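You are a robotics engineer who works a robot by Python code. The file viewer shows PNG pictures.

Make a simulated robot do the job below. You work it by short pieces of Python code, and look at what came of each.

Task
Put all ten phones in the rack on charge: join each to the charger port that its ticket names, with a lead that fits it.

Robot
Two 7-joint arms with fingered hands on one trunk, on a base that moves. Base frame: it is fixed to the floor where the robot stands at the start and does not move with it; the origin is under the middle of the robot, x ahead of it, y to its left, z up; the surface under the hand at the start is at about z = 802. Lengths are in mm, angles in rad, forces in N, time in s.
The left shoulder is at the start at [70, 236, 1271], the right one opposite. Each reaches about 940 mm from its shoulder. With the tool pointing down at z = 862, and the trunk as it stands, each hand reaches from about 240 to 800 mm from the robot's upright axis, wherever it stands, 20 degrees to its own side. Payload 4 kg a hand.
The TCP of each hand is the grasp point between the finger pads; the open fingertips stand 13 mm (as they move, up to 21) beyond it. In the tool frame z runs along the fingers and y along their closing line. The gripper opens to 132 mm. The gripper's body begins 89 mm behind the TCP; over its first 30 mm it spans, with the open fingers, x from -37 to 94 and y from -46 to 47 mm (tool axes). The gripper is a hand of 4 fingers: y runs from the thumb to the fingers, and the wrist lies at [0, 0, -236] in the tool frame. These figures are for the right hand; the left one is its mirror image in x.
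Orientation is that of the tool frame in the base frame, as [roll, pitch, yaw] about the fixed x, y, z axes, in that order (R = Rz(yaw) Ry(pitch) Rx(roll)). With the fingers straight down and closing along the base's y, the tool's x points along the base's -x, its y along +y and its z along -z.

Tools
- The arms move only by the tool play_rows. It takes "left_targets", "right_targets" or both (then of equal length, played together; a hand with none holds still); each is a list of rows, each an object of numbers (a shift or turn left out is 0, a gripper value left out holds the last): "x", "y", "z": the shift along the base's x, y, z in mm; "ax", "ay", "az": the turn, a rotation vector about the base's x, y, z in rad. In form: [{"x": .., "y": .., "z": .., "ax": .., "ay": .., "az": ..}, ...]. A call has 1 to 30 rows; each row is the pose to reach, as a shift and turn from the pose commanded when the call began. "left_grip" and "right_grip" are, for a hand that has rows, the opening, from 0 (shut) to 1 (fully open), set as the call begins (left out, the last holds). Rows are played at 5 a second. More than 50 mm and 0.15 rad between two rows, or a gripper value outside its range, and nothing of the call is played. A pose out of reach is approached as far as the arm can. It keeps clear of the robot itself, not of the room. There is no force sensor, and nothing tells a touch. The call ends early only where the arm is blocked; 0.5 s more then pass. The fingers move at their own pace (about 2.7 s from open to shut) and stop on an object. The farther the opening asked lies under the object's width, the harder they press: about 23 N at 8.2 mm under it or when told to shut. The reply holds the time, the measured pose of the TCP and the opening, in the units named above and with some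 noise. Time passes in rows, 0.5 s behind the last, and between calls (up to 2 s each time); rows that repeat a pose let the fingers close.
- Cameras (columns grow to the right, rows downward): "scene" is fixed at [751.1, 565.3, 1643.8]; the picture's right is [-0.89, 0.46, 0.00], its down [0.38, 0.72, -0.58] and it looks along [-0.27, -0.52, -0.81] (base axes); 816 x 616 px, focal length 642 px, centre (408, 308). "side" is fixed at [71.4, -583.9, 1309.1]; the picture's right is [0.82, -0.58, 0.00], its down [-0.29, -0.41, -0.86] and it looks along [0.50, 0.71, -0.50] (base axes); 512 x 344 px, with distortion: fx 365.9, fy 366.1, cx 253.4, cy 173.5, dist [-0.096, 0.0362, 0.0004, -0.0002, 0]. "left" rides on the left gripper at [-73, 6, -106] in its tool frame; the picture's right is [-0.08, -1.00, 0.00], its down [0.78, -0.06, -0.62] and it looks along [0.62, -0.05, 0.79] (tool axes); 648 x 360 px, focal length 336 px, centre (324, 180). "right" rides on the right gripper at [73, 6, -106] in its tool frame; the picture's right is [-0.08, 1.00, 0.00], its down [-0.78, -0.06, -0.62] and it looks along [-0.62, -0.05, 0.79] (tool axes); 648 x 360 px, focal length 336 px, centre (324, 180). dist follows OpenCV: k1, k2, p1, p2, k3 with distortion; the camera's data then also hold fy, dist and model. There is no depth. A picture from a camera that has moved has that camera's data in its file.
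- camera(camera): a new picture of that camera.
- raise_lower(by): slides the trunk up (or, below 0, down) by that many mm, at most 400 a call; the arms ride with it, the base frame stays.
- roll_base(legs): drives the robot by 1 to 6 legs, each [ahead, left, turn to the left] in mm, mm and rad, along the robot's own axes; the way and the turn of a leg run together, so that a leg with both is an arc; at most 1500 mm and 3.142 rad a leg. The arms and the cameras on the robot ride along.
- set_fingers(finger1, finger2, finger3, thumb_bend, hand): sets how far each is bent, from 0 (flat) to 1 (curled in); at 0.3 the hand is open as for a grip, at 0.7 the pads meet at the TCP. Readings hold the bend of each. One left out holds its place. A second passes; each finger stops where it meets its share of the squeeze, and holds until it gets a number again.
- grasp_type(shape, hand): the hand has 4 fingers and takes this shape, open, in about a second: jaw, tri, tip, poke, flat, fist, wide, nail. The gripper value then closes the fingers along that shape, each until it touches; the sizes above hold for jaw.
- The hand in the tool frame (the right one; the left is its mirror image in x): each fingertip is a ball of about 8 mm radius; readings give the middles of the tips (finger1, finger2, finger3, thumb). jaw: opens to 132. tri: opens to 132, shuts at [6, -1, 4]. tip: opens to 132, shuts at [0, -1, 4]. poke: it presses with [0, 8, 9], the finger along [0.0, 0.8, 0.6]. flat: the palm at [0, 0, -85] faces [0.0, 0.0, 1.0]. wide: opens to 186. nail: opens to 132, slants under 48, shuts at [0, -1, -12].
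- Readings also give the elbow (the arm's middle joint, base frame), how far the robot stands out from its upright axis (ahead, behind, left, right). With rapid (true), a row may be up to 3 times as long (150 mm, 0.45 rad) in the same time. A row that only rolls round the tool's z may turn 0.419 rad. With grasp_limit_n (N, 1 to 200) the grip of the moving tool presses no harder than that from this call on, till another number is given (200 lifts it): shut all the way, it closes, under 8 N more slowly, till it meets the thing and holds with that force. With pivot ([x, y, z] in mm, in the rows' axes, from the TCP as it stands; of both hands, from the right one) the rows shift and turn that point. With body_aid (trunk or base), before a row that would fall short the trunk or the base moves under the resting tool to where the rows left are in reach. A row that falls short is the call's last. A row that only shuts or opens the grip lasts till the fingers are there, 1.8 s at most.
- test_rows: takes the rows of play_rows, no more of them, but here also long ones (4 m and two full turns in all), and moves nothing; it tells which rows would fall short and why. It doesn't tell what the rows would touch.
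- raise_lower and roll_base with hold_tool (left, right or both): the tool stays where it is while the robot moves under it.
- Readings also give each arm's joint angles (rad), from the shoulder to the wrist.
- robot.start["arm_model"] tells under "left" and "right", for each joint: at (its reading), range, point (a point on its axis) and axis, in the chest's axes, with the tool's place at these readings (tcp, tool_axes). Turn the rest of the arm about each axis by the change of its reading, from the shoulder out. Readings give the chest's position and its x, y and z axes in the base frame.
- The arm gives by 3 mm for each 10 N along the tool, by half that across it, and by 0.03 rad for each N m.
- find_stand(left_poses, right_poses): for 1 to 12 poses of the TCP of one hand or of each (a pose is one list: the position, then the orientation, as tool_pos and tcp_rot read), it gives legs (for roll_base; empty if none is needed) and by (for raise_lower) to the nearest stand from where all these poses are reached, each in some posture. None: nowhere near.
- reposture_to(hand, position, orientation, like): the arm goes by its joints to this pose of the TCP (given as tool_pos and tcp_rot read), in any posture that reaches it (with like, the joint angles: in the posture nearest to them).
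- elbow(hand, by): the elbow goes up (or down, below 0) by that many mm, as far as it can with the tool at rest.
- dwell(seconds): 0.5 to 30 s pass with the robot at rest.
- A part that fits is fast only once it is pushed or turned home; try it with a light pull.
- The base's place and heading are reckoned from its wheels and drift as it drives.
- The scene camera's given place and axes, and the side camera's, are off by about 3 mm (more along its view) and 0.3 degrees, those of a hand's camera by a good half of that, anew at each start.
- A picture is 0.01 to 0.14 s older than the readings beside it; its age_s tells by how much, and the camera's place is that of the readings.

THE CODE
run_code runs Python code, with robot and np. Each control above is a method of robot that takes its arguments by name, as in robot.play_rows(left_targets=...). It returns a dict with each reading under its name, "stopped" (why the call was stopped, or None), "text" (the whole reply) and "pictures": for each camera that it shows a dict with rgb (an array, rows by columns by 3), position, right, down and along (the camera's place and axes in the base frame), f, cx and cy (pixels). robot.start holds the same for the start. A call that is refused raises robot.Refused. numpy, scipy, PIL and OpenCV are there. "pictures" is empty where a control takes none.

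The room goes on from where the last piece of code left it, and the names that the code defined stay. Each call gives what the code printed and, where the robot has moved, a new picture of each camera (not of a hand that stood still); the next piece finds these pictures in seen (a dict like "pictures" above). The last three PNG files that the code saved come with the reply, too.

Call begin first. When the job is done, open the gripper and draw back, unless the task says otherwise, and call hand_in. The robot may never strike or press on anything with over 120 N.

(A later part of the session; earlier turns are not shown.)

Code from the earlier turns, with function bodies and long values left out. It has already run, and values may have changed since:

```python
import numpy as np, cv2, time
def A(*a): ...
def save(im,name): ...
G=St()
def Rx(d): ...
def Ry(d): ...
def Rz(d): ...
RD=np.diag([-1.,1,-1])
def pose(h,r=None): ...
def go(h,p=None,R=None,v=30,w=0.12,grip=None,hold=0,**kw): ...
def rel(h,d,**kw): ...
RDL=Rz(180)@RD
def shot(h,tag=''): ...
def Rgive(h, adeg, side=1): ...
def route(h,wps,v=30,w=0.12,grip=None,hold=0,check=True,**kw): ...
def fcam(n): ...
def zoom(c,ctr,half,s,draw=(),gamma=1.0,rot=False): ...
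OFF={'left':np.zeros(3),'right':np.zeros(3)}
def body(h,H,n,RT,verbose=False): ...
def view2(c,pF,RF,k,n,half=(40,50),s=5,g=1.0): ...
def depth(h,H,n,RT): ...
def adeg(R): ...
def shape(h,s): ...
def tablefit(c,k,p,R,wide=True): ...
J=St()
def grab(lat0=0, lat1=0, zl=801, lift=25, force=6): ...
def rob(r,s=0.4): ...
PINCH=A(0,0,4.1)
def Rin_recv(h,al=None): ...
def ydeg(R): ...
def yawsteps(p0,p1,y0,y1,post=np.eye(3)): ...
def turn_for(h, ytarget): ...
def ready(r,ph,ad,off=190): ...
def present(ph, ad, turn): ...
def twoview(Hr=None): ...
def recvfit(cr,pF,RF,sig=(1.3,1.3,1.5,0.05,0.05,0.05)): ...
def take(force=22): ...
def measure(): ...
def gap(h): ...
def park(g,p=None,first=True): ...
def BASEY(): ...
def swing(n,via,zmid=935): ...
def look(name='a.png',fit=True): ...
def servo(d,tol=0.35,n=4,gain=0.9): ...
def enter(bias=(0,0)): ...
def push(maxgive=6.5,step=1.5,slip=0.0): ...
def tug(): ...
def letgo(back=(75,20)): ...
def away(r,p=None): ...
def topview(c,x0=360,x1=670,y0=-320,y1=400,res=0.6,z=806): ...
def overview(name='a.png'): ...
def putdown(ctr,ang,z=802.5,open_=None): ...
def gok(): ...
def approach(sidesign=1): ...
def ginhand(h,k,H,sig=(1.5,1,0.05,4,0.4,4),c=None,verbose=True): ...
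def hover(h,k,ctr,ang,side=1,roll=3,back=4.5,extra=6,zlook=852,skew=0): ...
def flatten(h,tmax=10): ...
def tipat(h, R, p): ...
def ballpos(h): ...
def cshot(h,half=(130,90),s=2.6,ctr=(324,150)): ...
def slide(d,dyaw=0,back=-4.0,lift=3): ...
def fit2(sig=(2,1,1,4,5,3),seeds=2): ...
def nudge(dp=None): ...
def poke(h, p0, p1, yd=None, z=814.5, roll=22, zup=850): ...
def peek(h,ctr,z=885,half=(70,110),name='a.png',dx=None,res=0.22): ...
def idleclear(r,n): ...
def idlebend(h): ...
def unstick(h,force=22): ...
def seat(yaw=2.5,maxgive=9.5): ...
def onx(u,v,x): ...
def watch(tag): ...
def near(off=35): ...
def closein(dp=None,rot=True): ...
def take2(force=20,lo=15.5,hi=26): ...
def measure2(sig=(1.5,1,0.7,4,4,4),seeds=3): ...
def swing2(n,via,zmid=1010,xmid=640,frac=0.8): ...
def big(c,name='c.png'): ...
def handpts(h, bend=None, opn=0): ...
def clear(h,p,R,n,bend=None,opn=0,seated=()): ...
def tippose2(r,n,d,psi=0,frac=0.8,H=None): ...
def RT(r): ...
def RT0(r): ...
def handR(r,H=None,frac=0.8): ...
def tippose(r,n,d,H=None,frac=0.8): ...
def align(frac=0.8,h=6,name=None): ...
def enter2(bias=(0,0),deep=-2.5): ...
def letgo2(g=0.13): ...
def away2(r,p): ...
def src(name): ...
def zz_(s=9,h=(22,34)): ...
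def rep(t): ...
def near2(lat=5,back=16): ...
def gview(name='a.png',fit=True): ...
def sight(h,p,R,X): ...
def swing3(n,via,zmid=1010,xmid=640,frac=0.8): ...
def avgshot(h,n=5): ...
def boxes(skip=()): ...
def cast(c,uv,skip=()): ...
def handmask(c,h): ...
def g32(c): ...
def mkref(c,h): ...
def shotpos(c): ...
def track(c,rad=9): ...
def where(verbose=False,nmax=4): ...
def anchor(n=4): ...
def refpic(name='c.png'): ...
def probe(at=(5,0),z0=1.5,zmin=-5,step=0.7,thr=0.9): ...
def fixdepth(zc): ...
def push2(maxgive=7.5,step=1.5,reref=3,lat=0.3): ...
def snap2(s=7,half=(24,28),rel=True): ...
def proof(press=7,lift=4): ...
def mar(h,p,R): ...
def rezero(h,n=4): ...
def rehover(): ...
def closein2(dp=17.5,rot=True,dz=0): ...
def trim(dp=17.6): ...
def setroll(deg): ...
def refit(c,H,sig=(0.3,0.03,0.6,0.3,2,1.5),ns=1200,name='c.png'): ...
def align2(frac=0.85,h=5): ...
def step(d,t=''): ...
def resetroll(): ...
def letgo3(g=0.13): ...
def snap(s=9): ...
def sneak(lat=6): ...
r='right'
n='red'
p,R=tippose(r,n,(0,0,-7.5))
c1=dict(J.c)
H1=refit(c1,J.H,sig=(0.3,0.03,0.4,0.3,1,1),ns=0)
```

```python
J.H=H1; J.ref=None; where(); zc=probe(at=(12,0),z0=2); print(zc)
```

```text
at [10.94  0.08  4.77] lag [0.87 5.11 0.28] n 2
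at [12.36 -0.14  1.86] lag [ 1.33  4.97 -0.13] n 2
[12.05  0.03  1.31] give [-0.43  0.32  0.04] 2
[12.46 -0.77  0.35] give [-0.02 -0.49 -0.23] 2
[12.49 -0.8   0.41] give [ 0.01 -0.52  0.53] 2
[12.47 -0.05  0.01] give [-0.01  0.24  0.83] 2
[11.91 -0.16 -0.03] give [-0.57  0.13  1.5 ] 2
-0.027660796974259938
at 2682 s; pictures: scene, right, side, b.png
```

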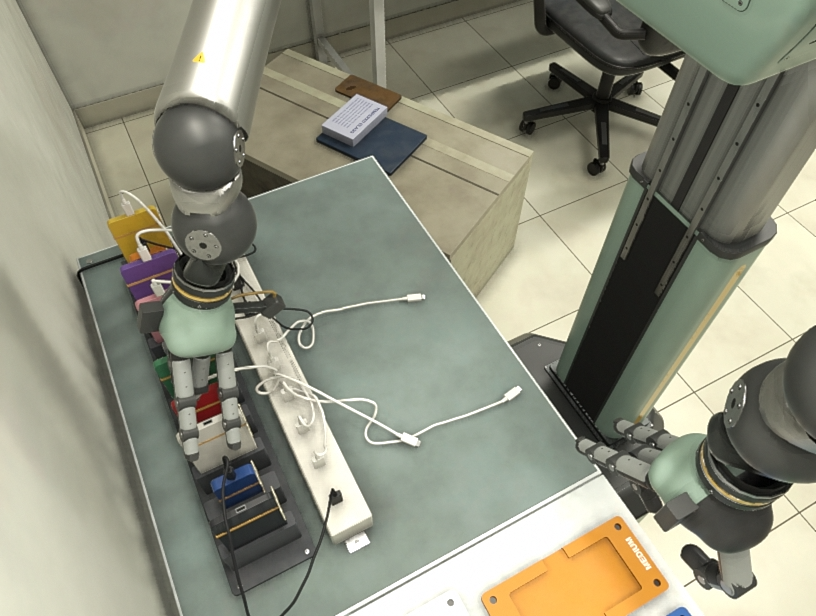

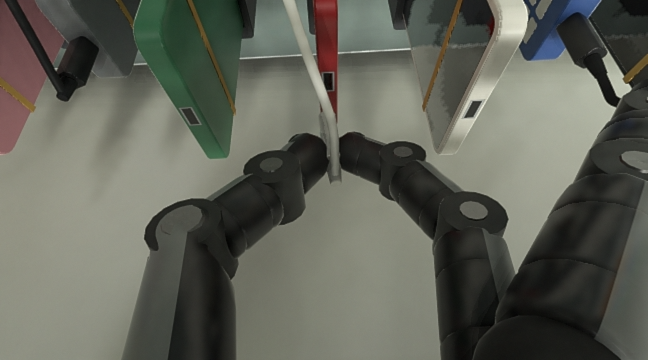

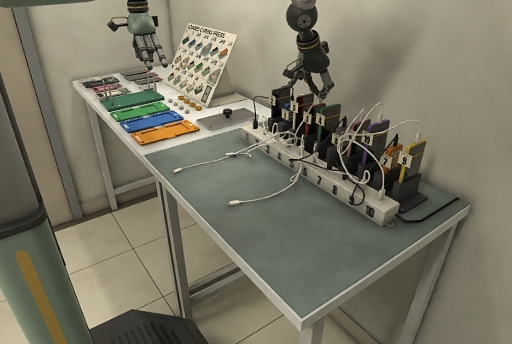

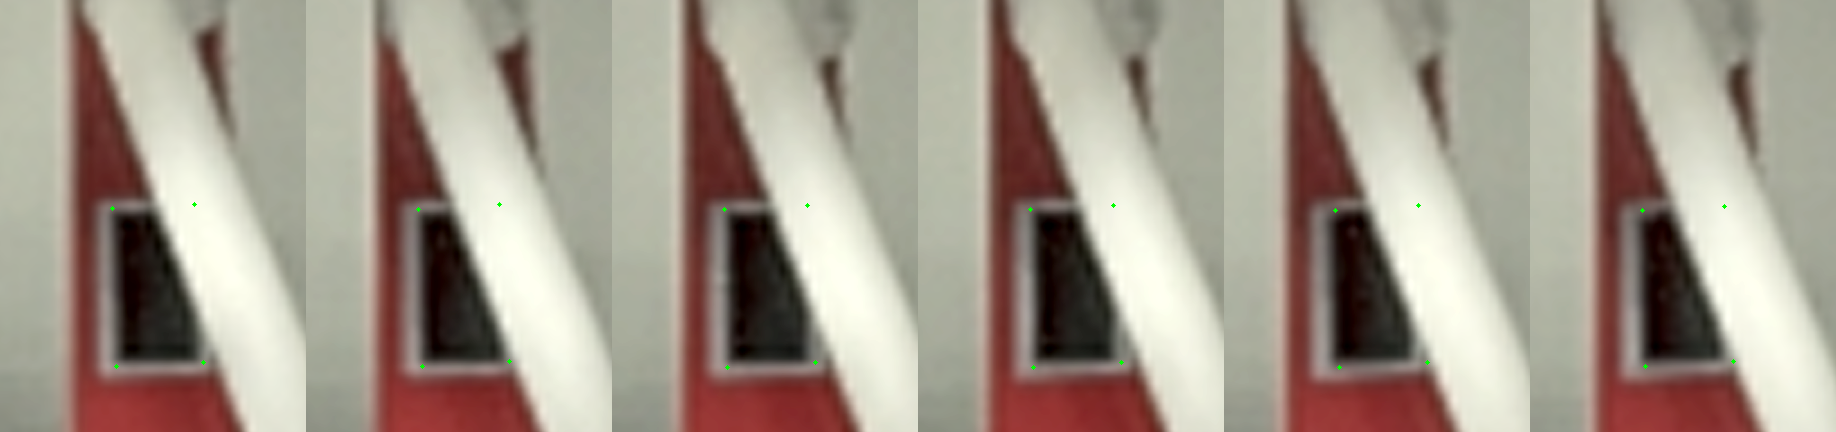

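```python
fixdepth(0.15); servo(A(J.e[0],J.e[1],2.5),n=1); J.ims=[]; enter2(bias=(-0.2,0))
```

```text
shifted [ 0.18  0.   -0.15] now [12.38 -0.79  3.08]
at [12.27 -0.54  2.98] lag [1.06 4.56 1.16] n 2
at [ 0.16 -0.05  2.54] lag [1.26 4.58 0.75] n 2
at [-0.4  -0.13  0.71] lag [0.68 4.81 1.34] n 2
in  [-0.12  0.48 -0.6 ] give [-0.42  0.78  0.68] n 2
in  [-0.24  0.14 -1.19] give [-0.57  0.67  1.47] n 2
at 2690 s; pictures: scene, right, side, a.png
```

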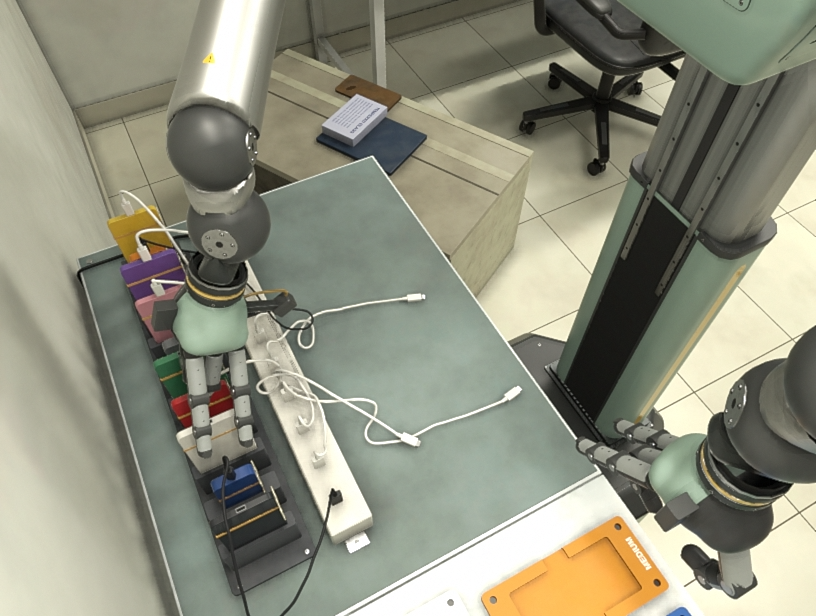

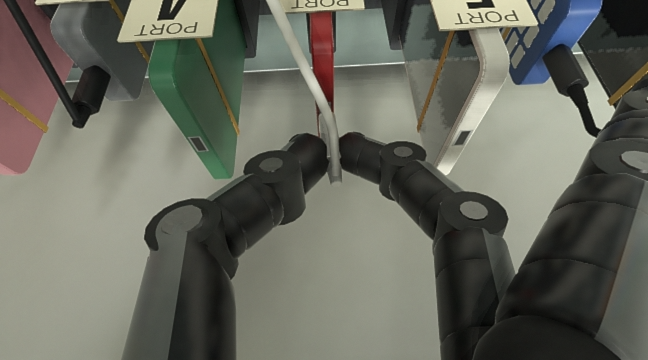

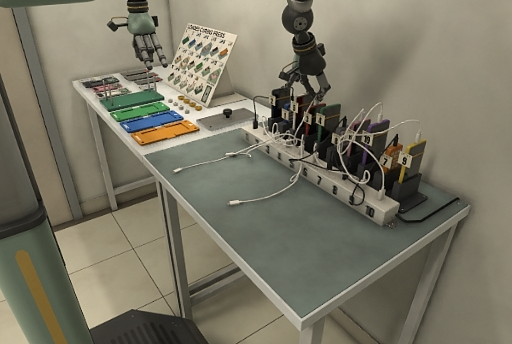

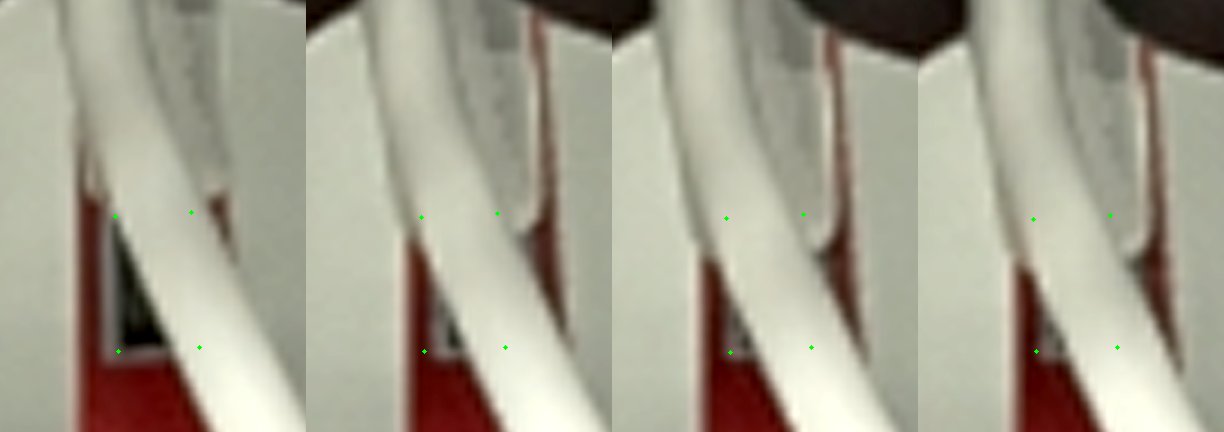

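```python
where(verbose=True); mkref(J.c,'right'); step((0,-0.5,0)); ok=push2(lat=0.0,step=1.3,maxgive=7.5); print(ok)
if ok: proof(6,3.5)
```

```text
loc green:0.0 white:0.0 d [-0.23  5.62  0.64] [-0.06 -0.    0.05]
loc green:0.1 white:0.0 d [-0.24  5.62  0.65] [-0.06 -0.    0.05]
loc green:0.0 white:0.0 d [-0.22  5.62  0.64] [-0.06 -0.    0.05]
loc green:0.0 white:0.0 d [-0.23  5.62  0.64] [-0.06 -0.    0.05]
 [-0.45 -0.51 -1.03] give [-0.77  0.53  1.64] 34
push [ 0.18 -0.46 -1.29] give 2.7 31
push [ 0.23 -0.22 -1.78] give 3.5 36
push [ 0.75 -0.28 -2.48] give 4.1 30
push [ 0.64  0.03 -3.11] give 4.8 23
push [ 0.59  0.07 -3.48] give 5.7 26
push [ 0.64 -0.09 -4.42] give 6.0 28
push [ 0.42 -0.56 -7.1 ] give 4.7 23
push [ 0.46 -0.22 -7.29] give 5.8 21
relaxed [-0.06 -0.56 -6.52] give [-0.25  0.34  0.78]
True
now [-0.06 -0.56 -6.52] give [-0.25  0.34  0.78] 25
press [-0.11 -0.02 -7.47] give [-0.38  0.8   5.81] 23
back [-0.21 -0.93 -6.69] give [-0.29 -0.01  0.61] 23
up [-0.38 -0.24 -4.15] give [-0.49  0.66 -0.35] 27
rest [-0.16 -0.43 -6.55] give [-0.32  0.46  0.74] 25
at 2705 s; pictures: scene, right, side, b.png, a.png
```

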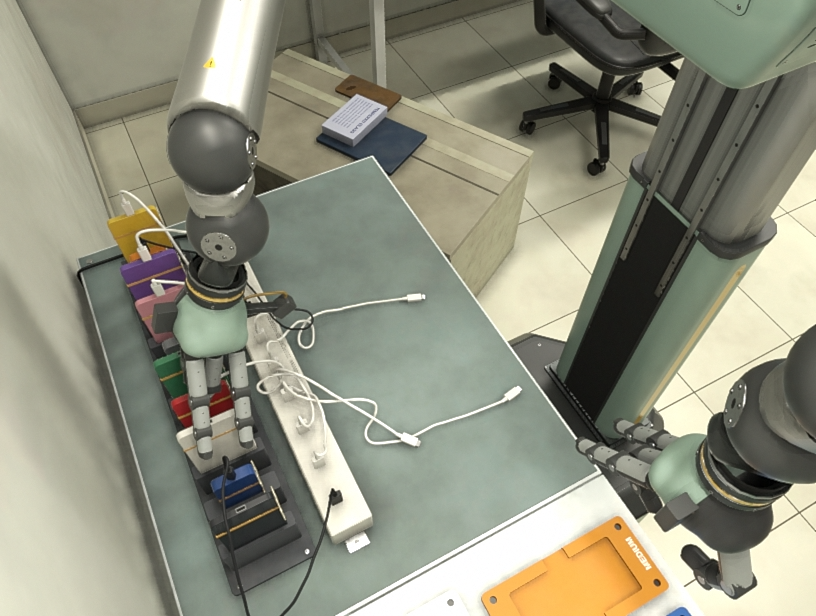

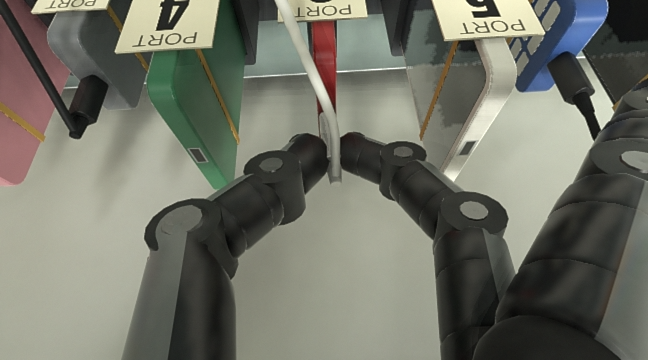

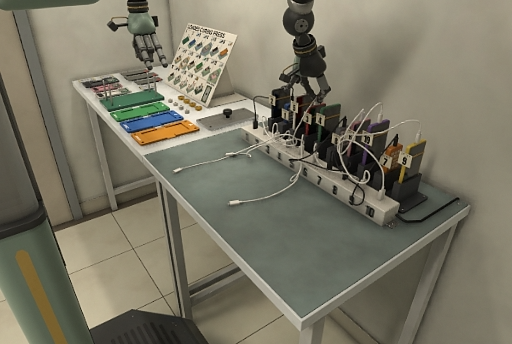

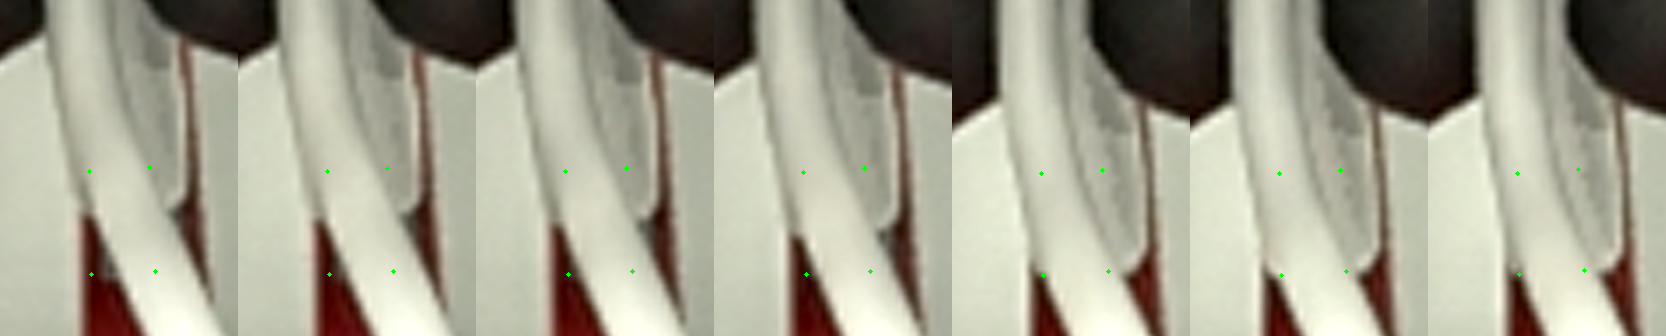

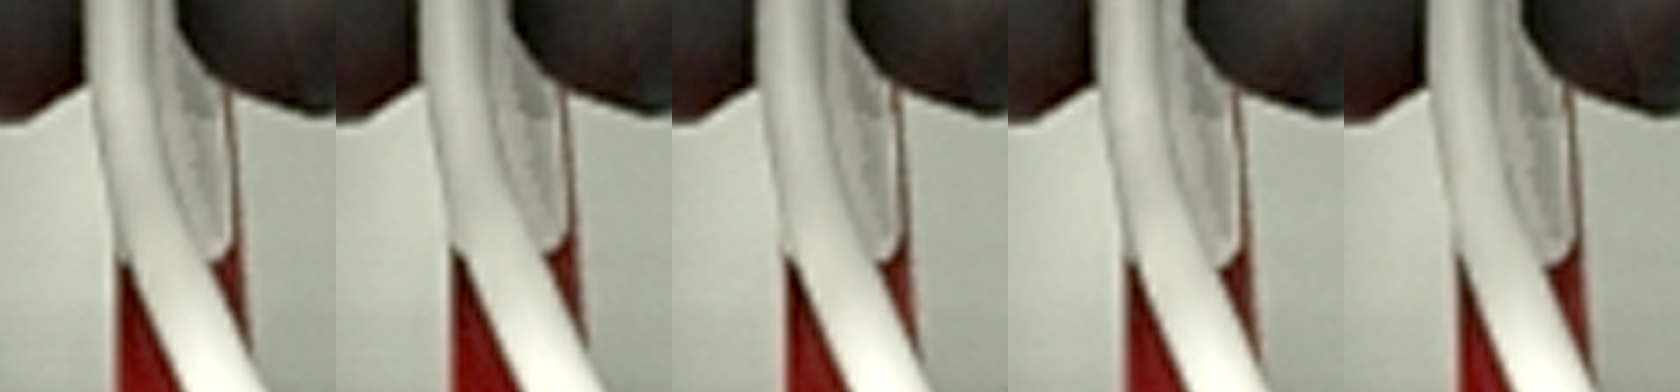

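```python
letgo3()
route('right',[(A(600,60,1080),RD),(A(480,-150,1050),RD)],v=25,hold=1)
route('left',[(A(500,240,985),RDL)],v=25,hold=2,grip=0.9); c1=shot('left')
save(cv2.resize(c1['rgb'],None,fx=2.2,fy=2.2,interpolation=cv2.INTER_CUBIC),'a.png')
save(np.hstack([zoom(fcam('side'),A(600,200,850),(80,60),6),zoom(fcam('scene'),A(640,200,850),(120,90),4)]),'b.png')
```

```text
at 2719 s; pictures: scene, right, left, side, c.png, a.png, b.png
```

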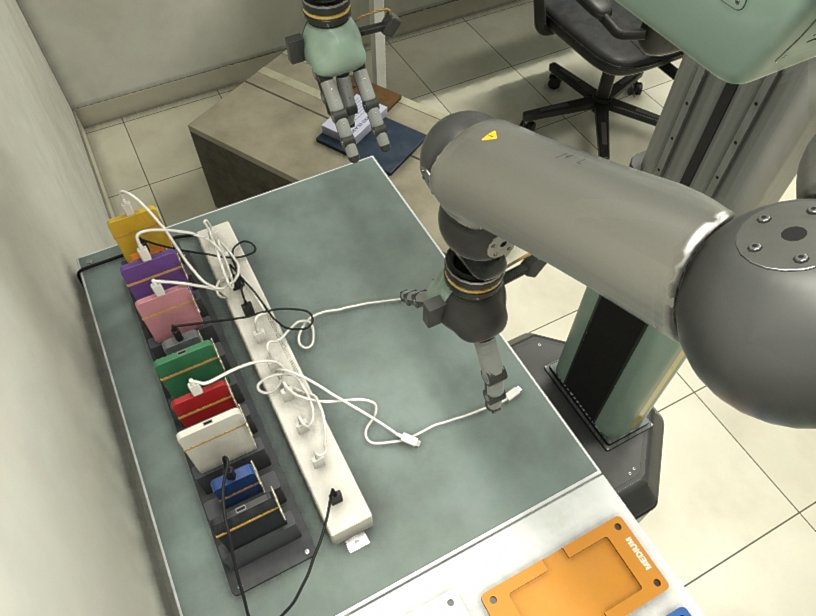

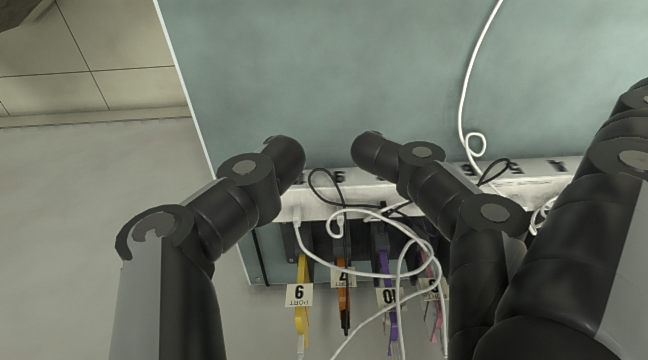

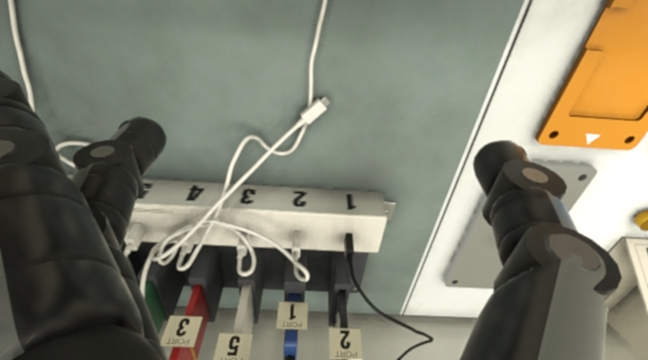

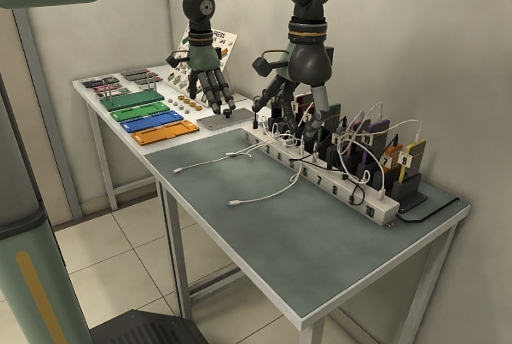

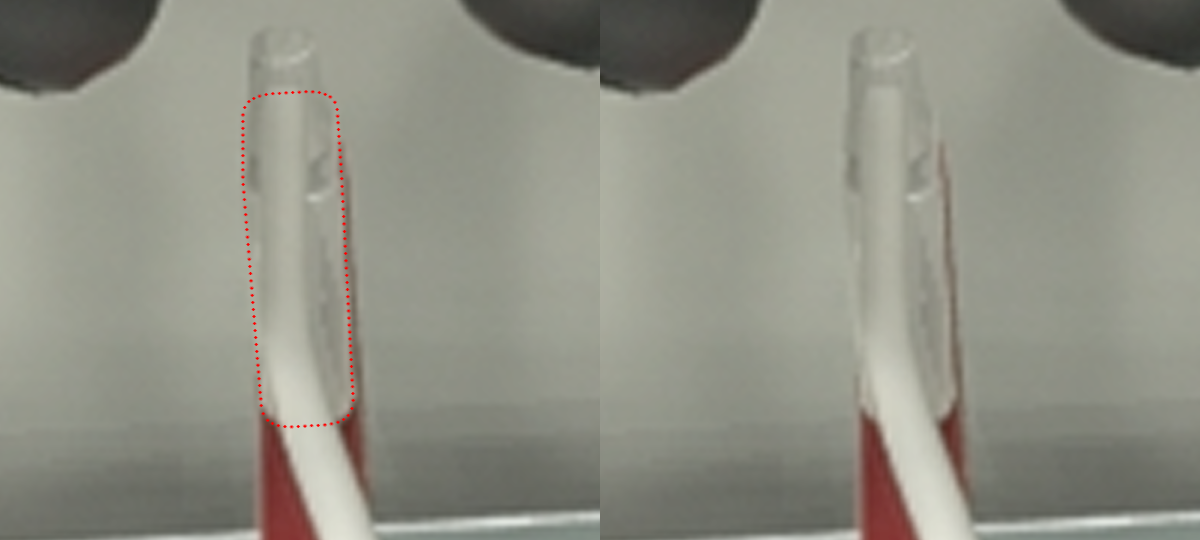

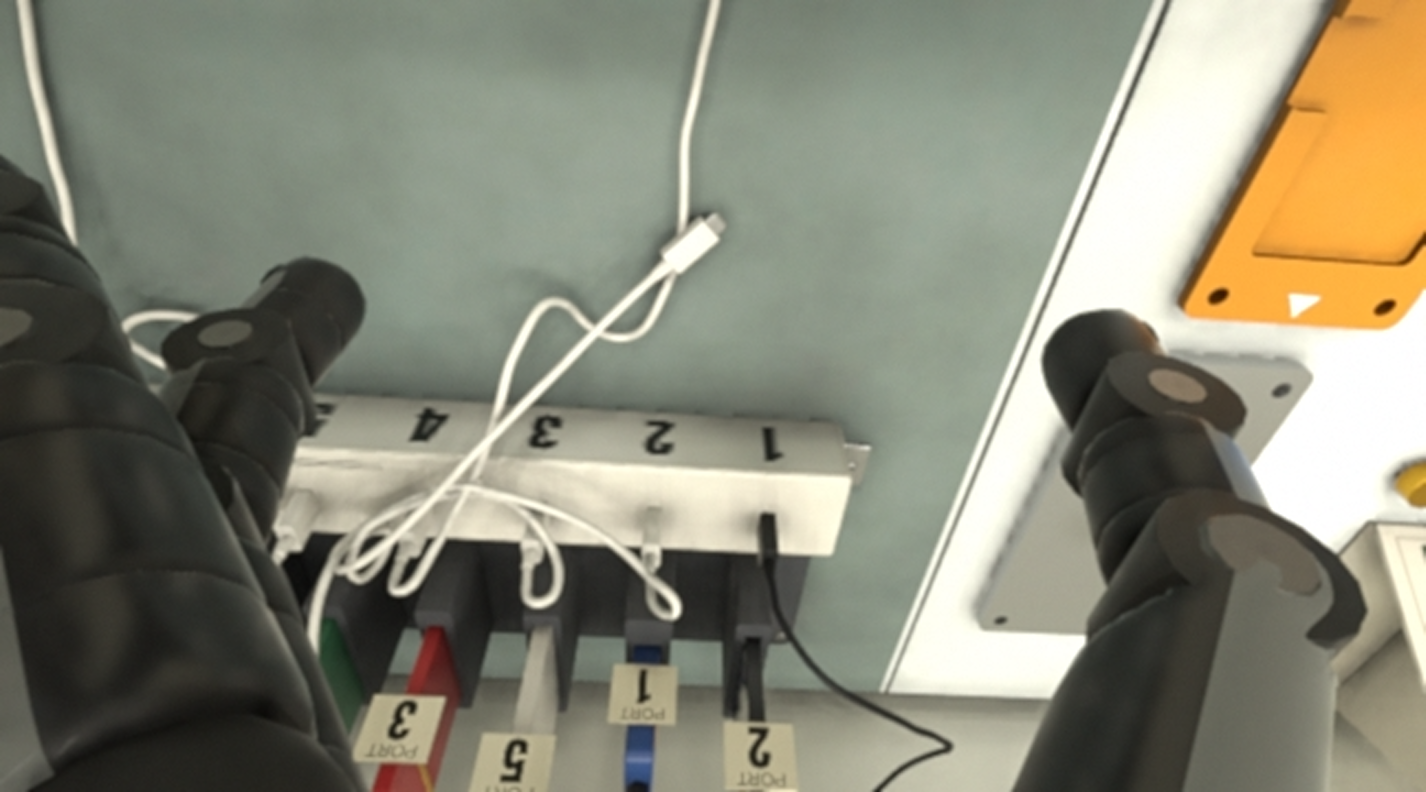

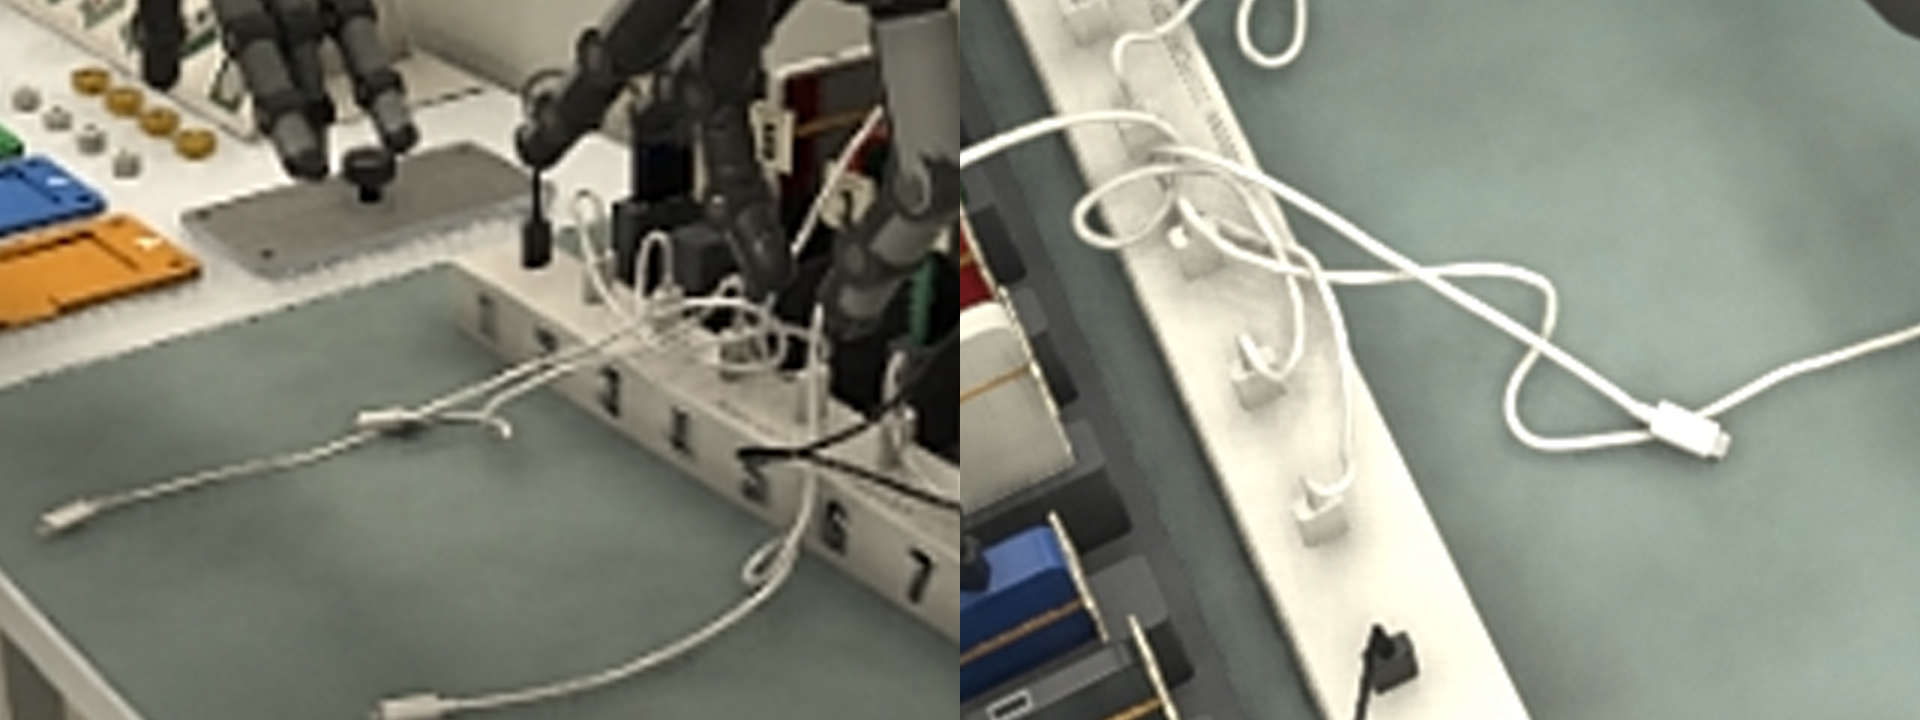

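```python
Hn=dict(p=PINCH+Rin_recv('right')[:,0]*17.7,R=Rin_recv('right')@Ry(-3),k='c'); J.psi=0
for m,seated in (('white',['black','green']),('green',['white','black']),('green',['black']),('black',[])):
    p,R=tippose('right',m,(0,0,-7.5),Hn,0.85); p=p+OFF['right']
    print(m,seated,[clear('right',p,R,m,b,0,seated)[:2] for b in (0.02,0.2)],[(p+R@A(x,102,-12)).round(0) for x in (23,-23)])
route('left',[(A(530,255,900),RDL)],v=20,hold=2); c=shot('left')
save(topview(c,500,660,180,330,0.16),'a.png')
```

```text
white ['black', 'green'] [[(8.5, 'white', 'f2'), (10.8, 'plug_black', 'f3')], [(8.5, 'white', 'f2'), (17.8, 'plug_black', 'f1')]] [array([770., 282., 994.]), array([ 812.,  281., 1014.])]
green ['white', 'black'] [[(3.6, 'plug_white', 'f3'), (8.5, 'green', 'f2')], [(8.5, 'green', 'f2'), (14.5, 'white', 'f1')]] [array([770., 173., 990.]), array([ 812.,  173., 1009.])]
green ['black'] [[(8.5, 'green', 'f2'), (12.2, 'white', 'f1')], [(8.5, 'green', 'f2'), (14.5, 'white', 'f1')]] [array([770., 173., 990.]), array([ 812.,  173., 1009.])]
black [] [[(8.5, 'black', 'f2'), (36.2, 'plug_blue', 'thumb')], [(8.5, 'black', 'f2'), (36.2, 'plug_blue', 'thumb')]] [array([770., 390., 989.]), array([ 811.,  389., 1009.])]
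at 2721 s; pictures: scene, left, side, a.png
```

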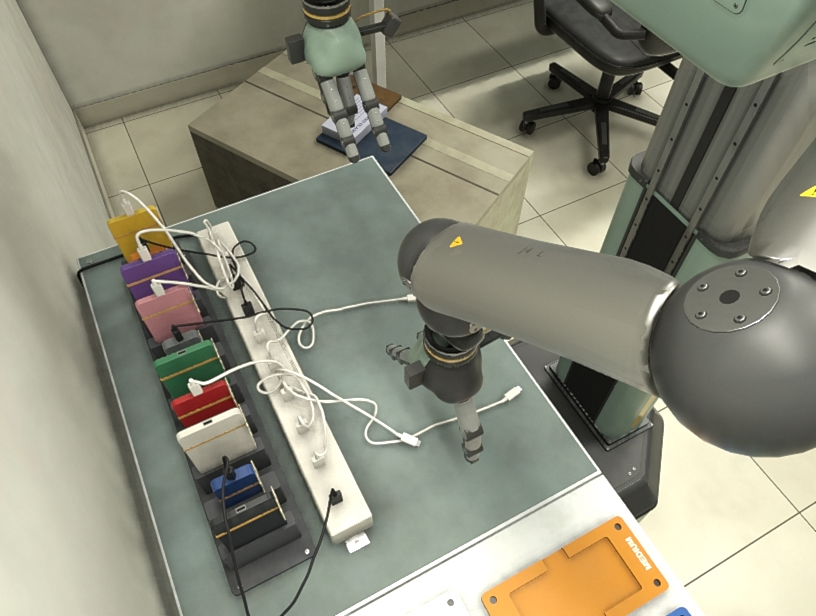

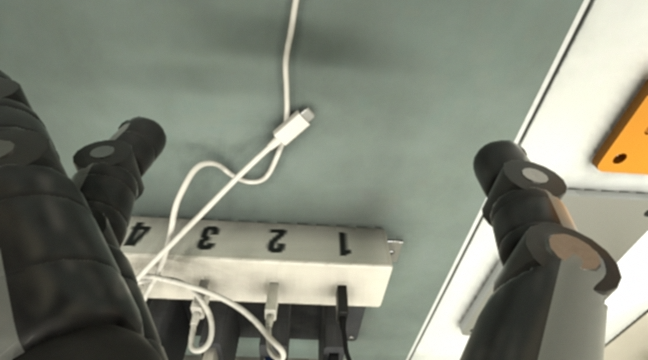

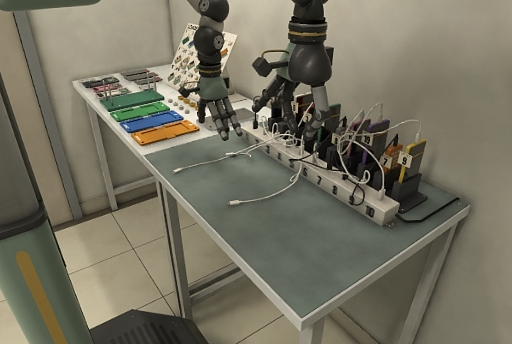

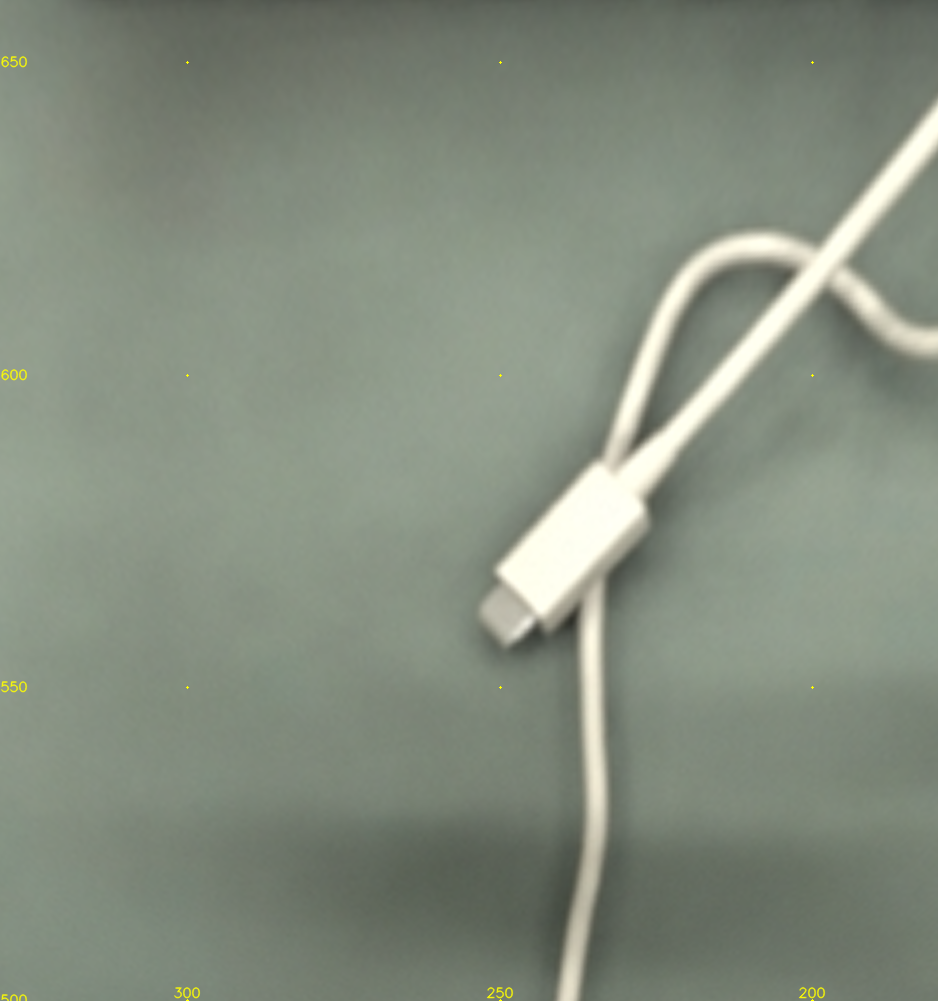

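```python
try: hover('left','c',(572,238.5),137,side=1,roll=3,back=-2.5,extra=3)
except RuntimeError as e: print(e)
print(J.err)
```

```text
look [564.54 245.68 804.03] 133.09764071134774 5.62
hover [565.44 245.41 804.01] 133.97541834585965 5.2 [-0.81 -0.63  0.    0.34 -0.05  0.88]
[ 1.97 -0.9  -0.1 ]
at 2726 s; pictures: scene, left, side, a.png
```

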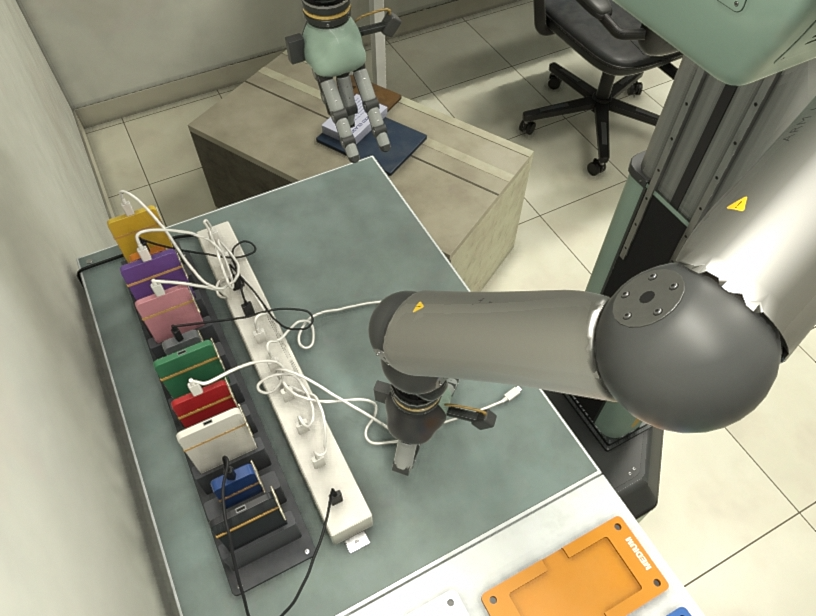

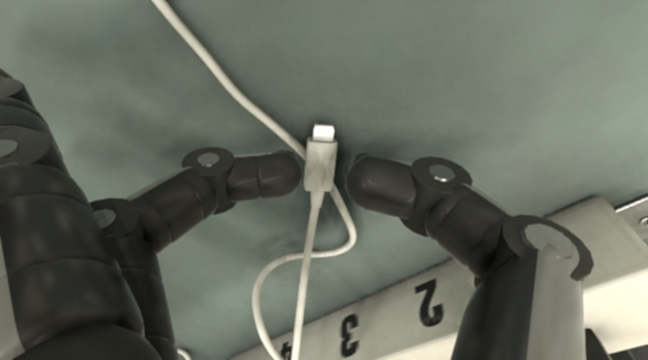

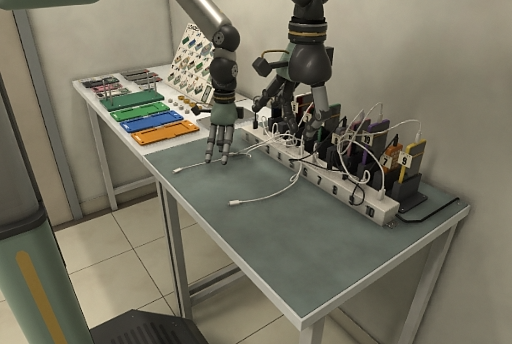

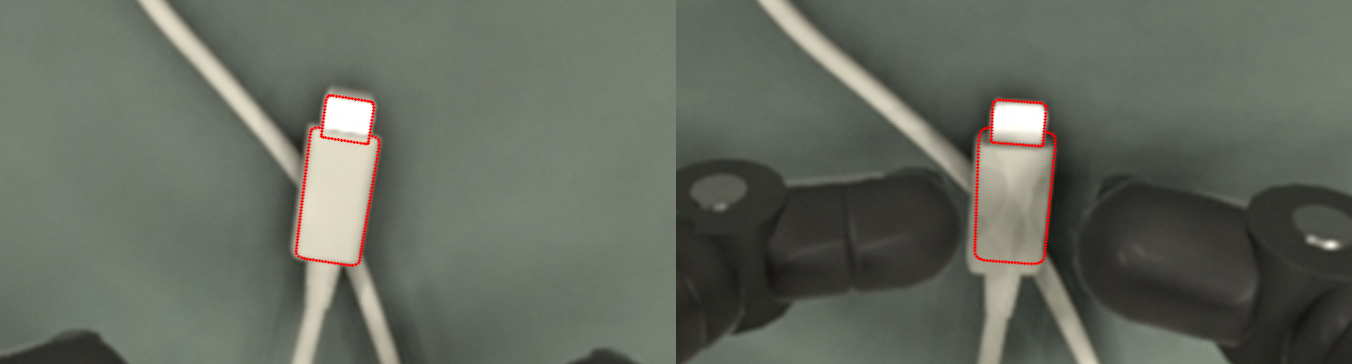

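```python
J.back=-5; rehover()
h='left'; Rg=Rgive(h,adeg(J.R),1)@Rx(-3); q=J.p+5*J.R[:,0]-J.err*0.6
route(h,[((q[0],q[1],813),Rg),((q[0],q[1],800),Rg)],v=3.5,hold=1,check=False,grip=15/132); zz=pose(h)[0][2]; print('landed',zz); ims=[zoom(shot(h),(324,170),(80,55),3.5)]
if zz<803.2:
    go(h,grip=6/132,hold=2,grasp_limit_n=12); go(h,grip=0.005,hold=3,grasp_limit_n=5); print('closed',G.last[h+'_width'])
    rel(h,(0,0,6),v=2,hold=1); ims.append(zoom(shot(h),(324,170),(80,55),3.5))
    go(h,G.cmd[h][0]+A(-32,30,0),Rz(18)@Rg,v=4,w=0.04,hold=1); ims.append(zoom(shot(h),(324,170),(80,55),3.5))
save(np.hstack(ims),'b.png')
```

```text
hover [565.74 245.93 804.  ] 133.9266097784982 5.12 [ 0.17 -0.57  0.    1.52  0.01 -0.05]
err [1.93 0.99 0.2 ]
landed 800.3
closed 0.0
at 2736 s; pictures: scene, left, side, a.png, b.png
```

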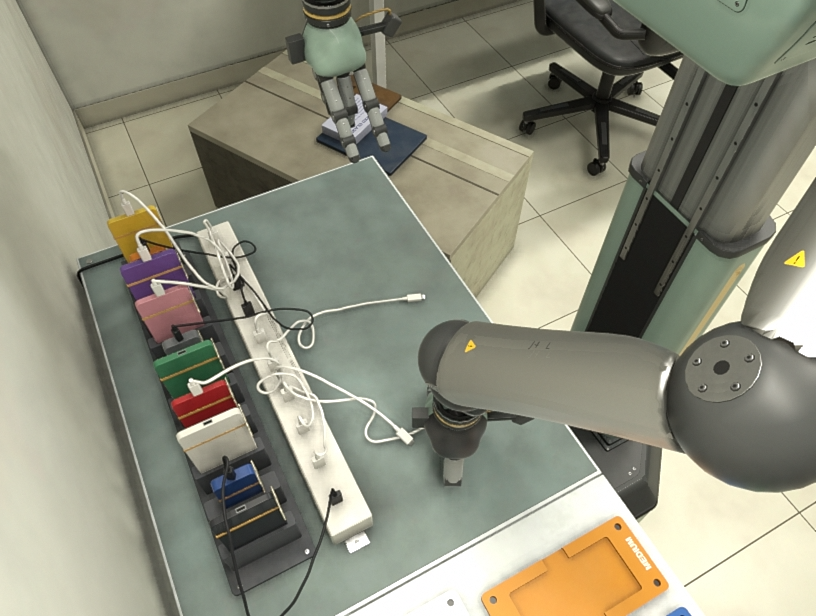

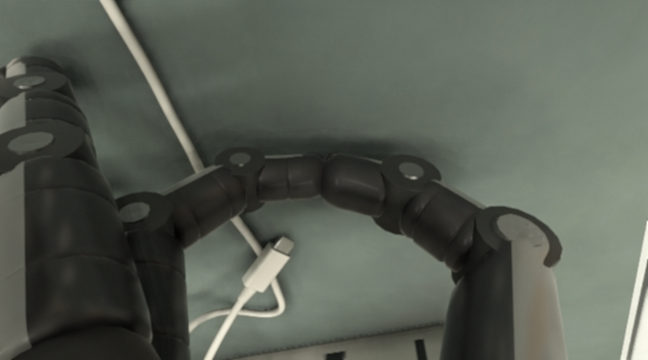

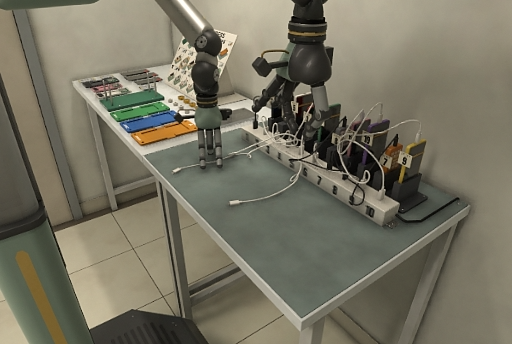

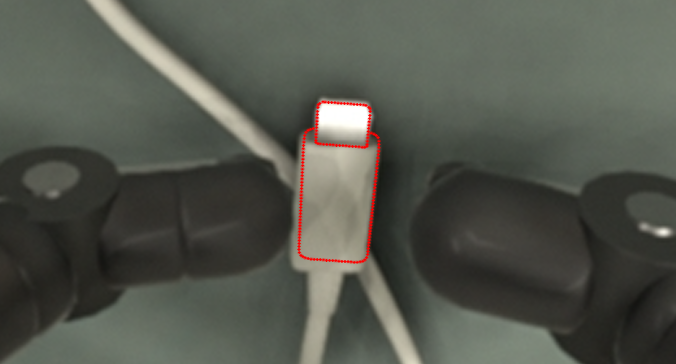

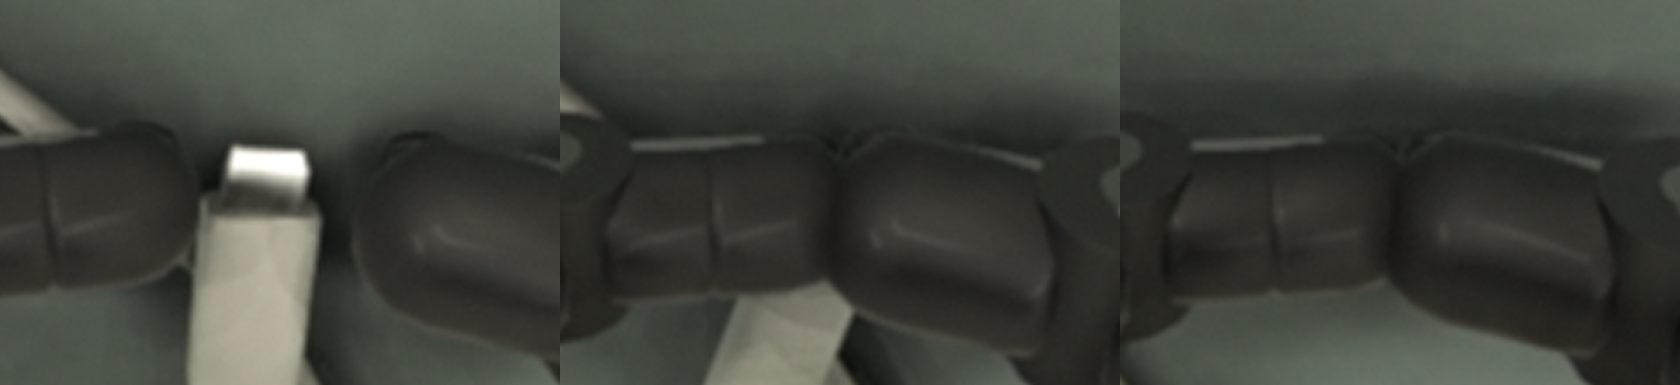

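```python
rel('left',A(0,0,50),v=10); go('left',grip=0.9,hold=6,grasp_limit_n=12)
c=peek('left',(565,245),z=895,half=(80,75),name='a.png',res=0.16)
```

```text
at 2742 s; pictures: scene, left, side, a.png
```

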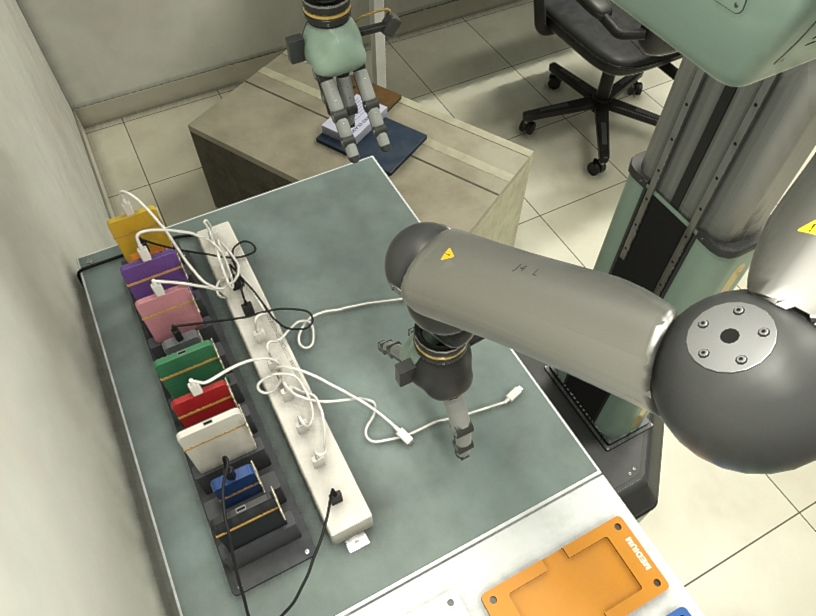

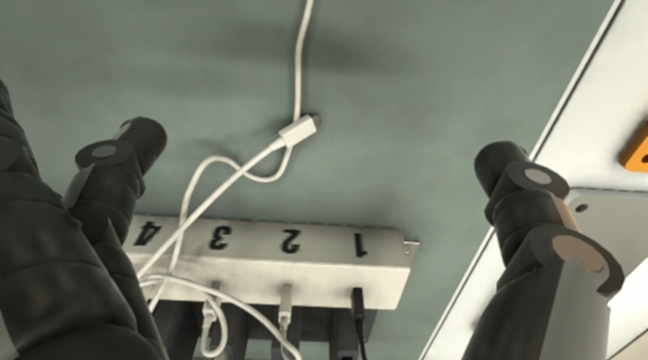

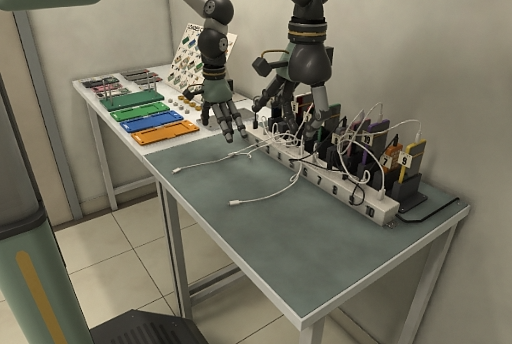

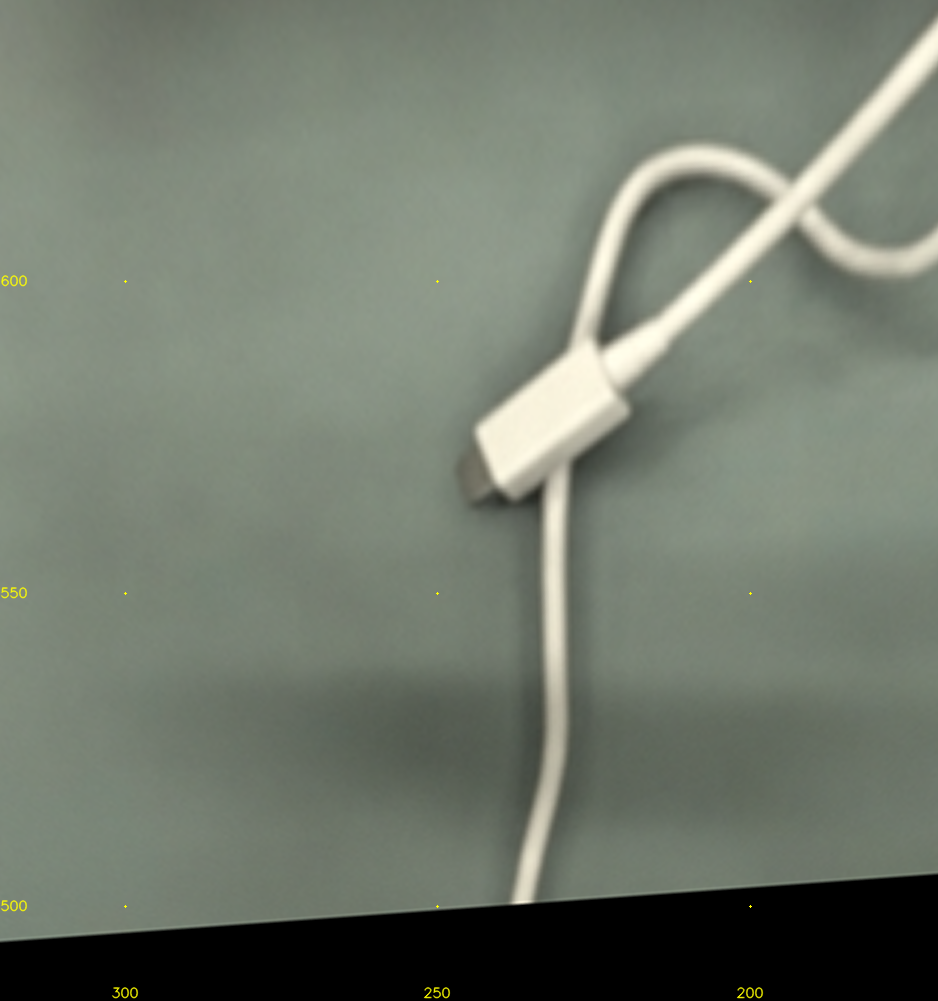

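```python
poke('left',(546,252),(546,192),yd=-90,z=813.5,roll=18)
c=peek('left',(565,230),z=895,half=(80,75),name='a.png',res=0.16,dx=45)
```

```text
down [547.1  250.48 813.26]
end [546.5  188.98 814.46]
at 2756 s; pictures: scene, left, side, a.png
```

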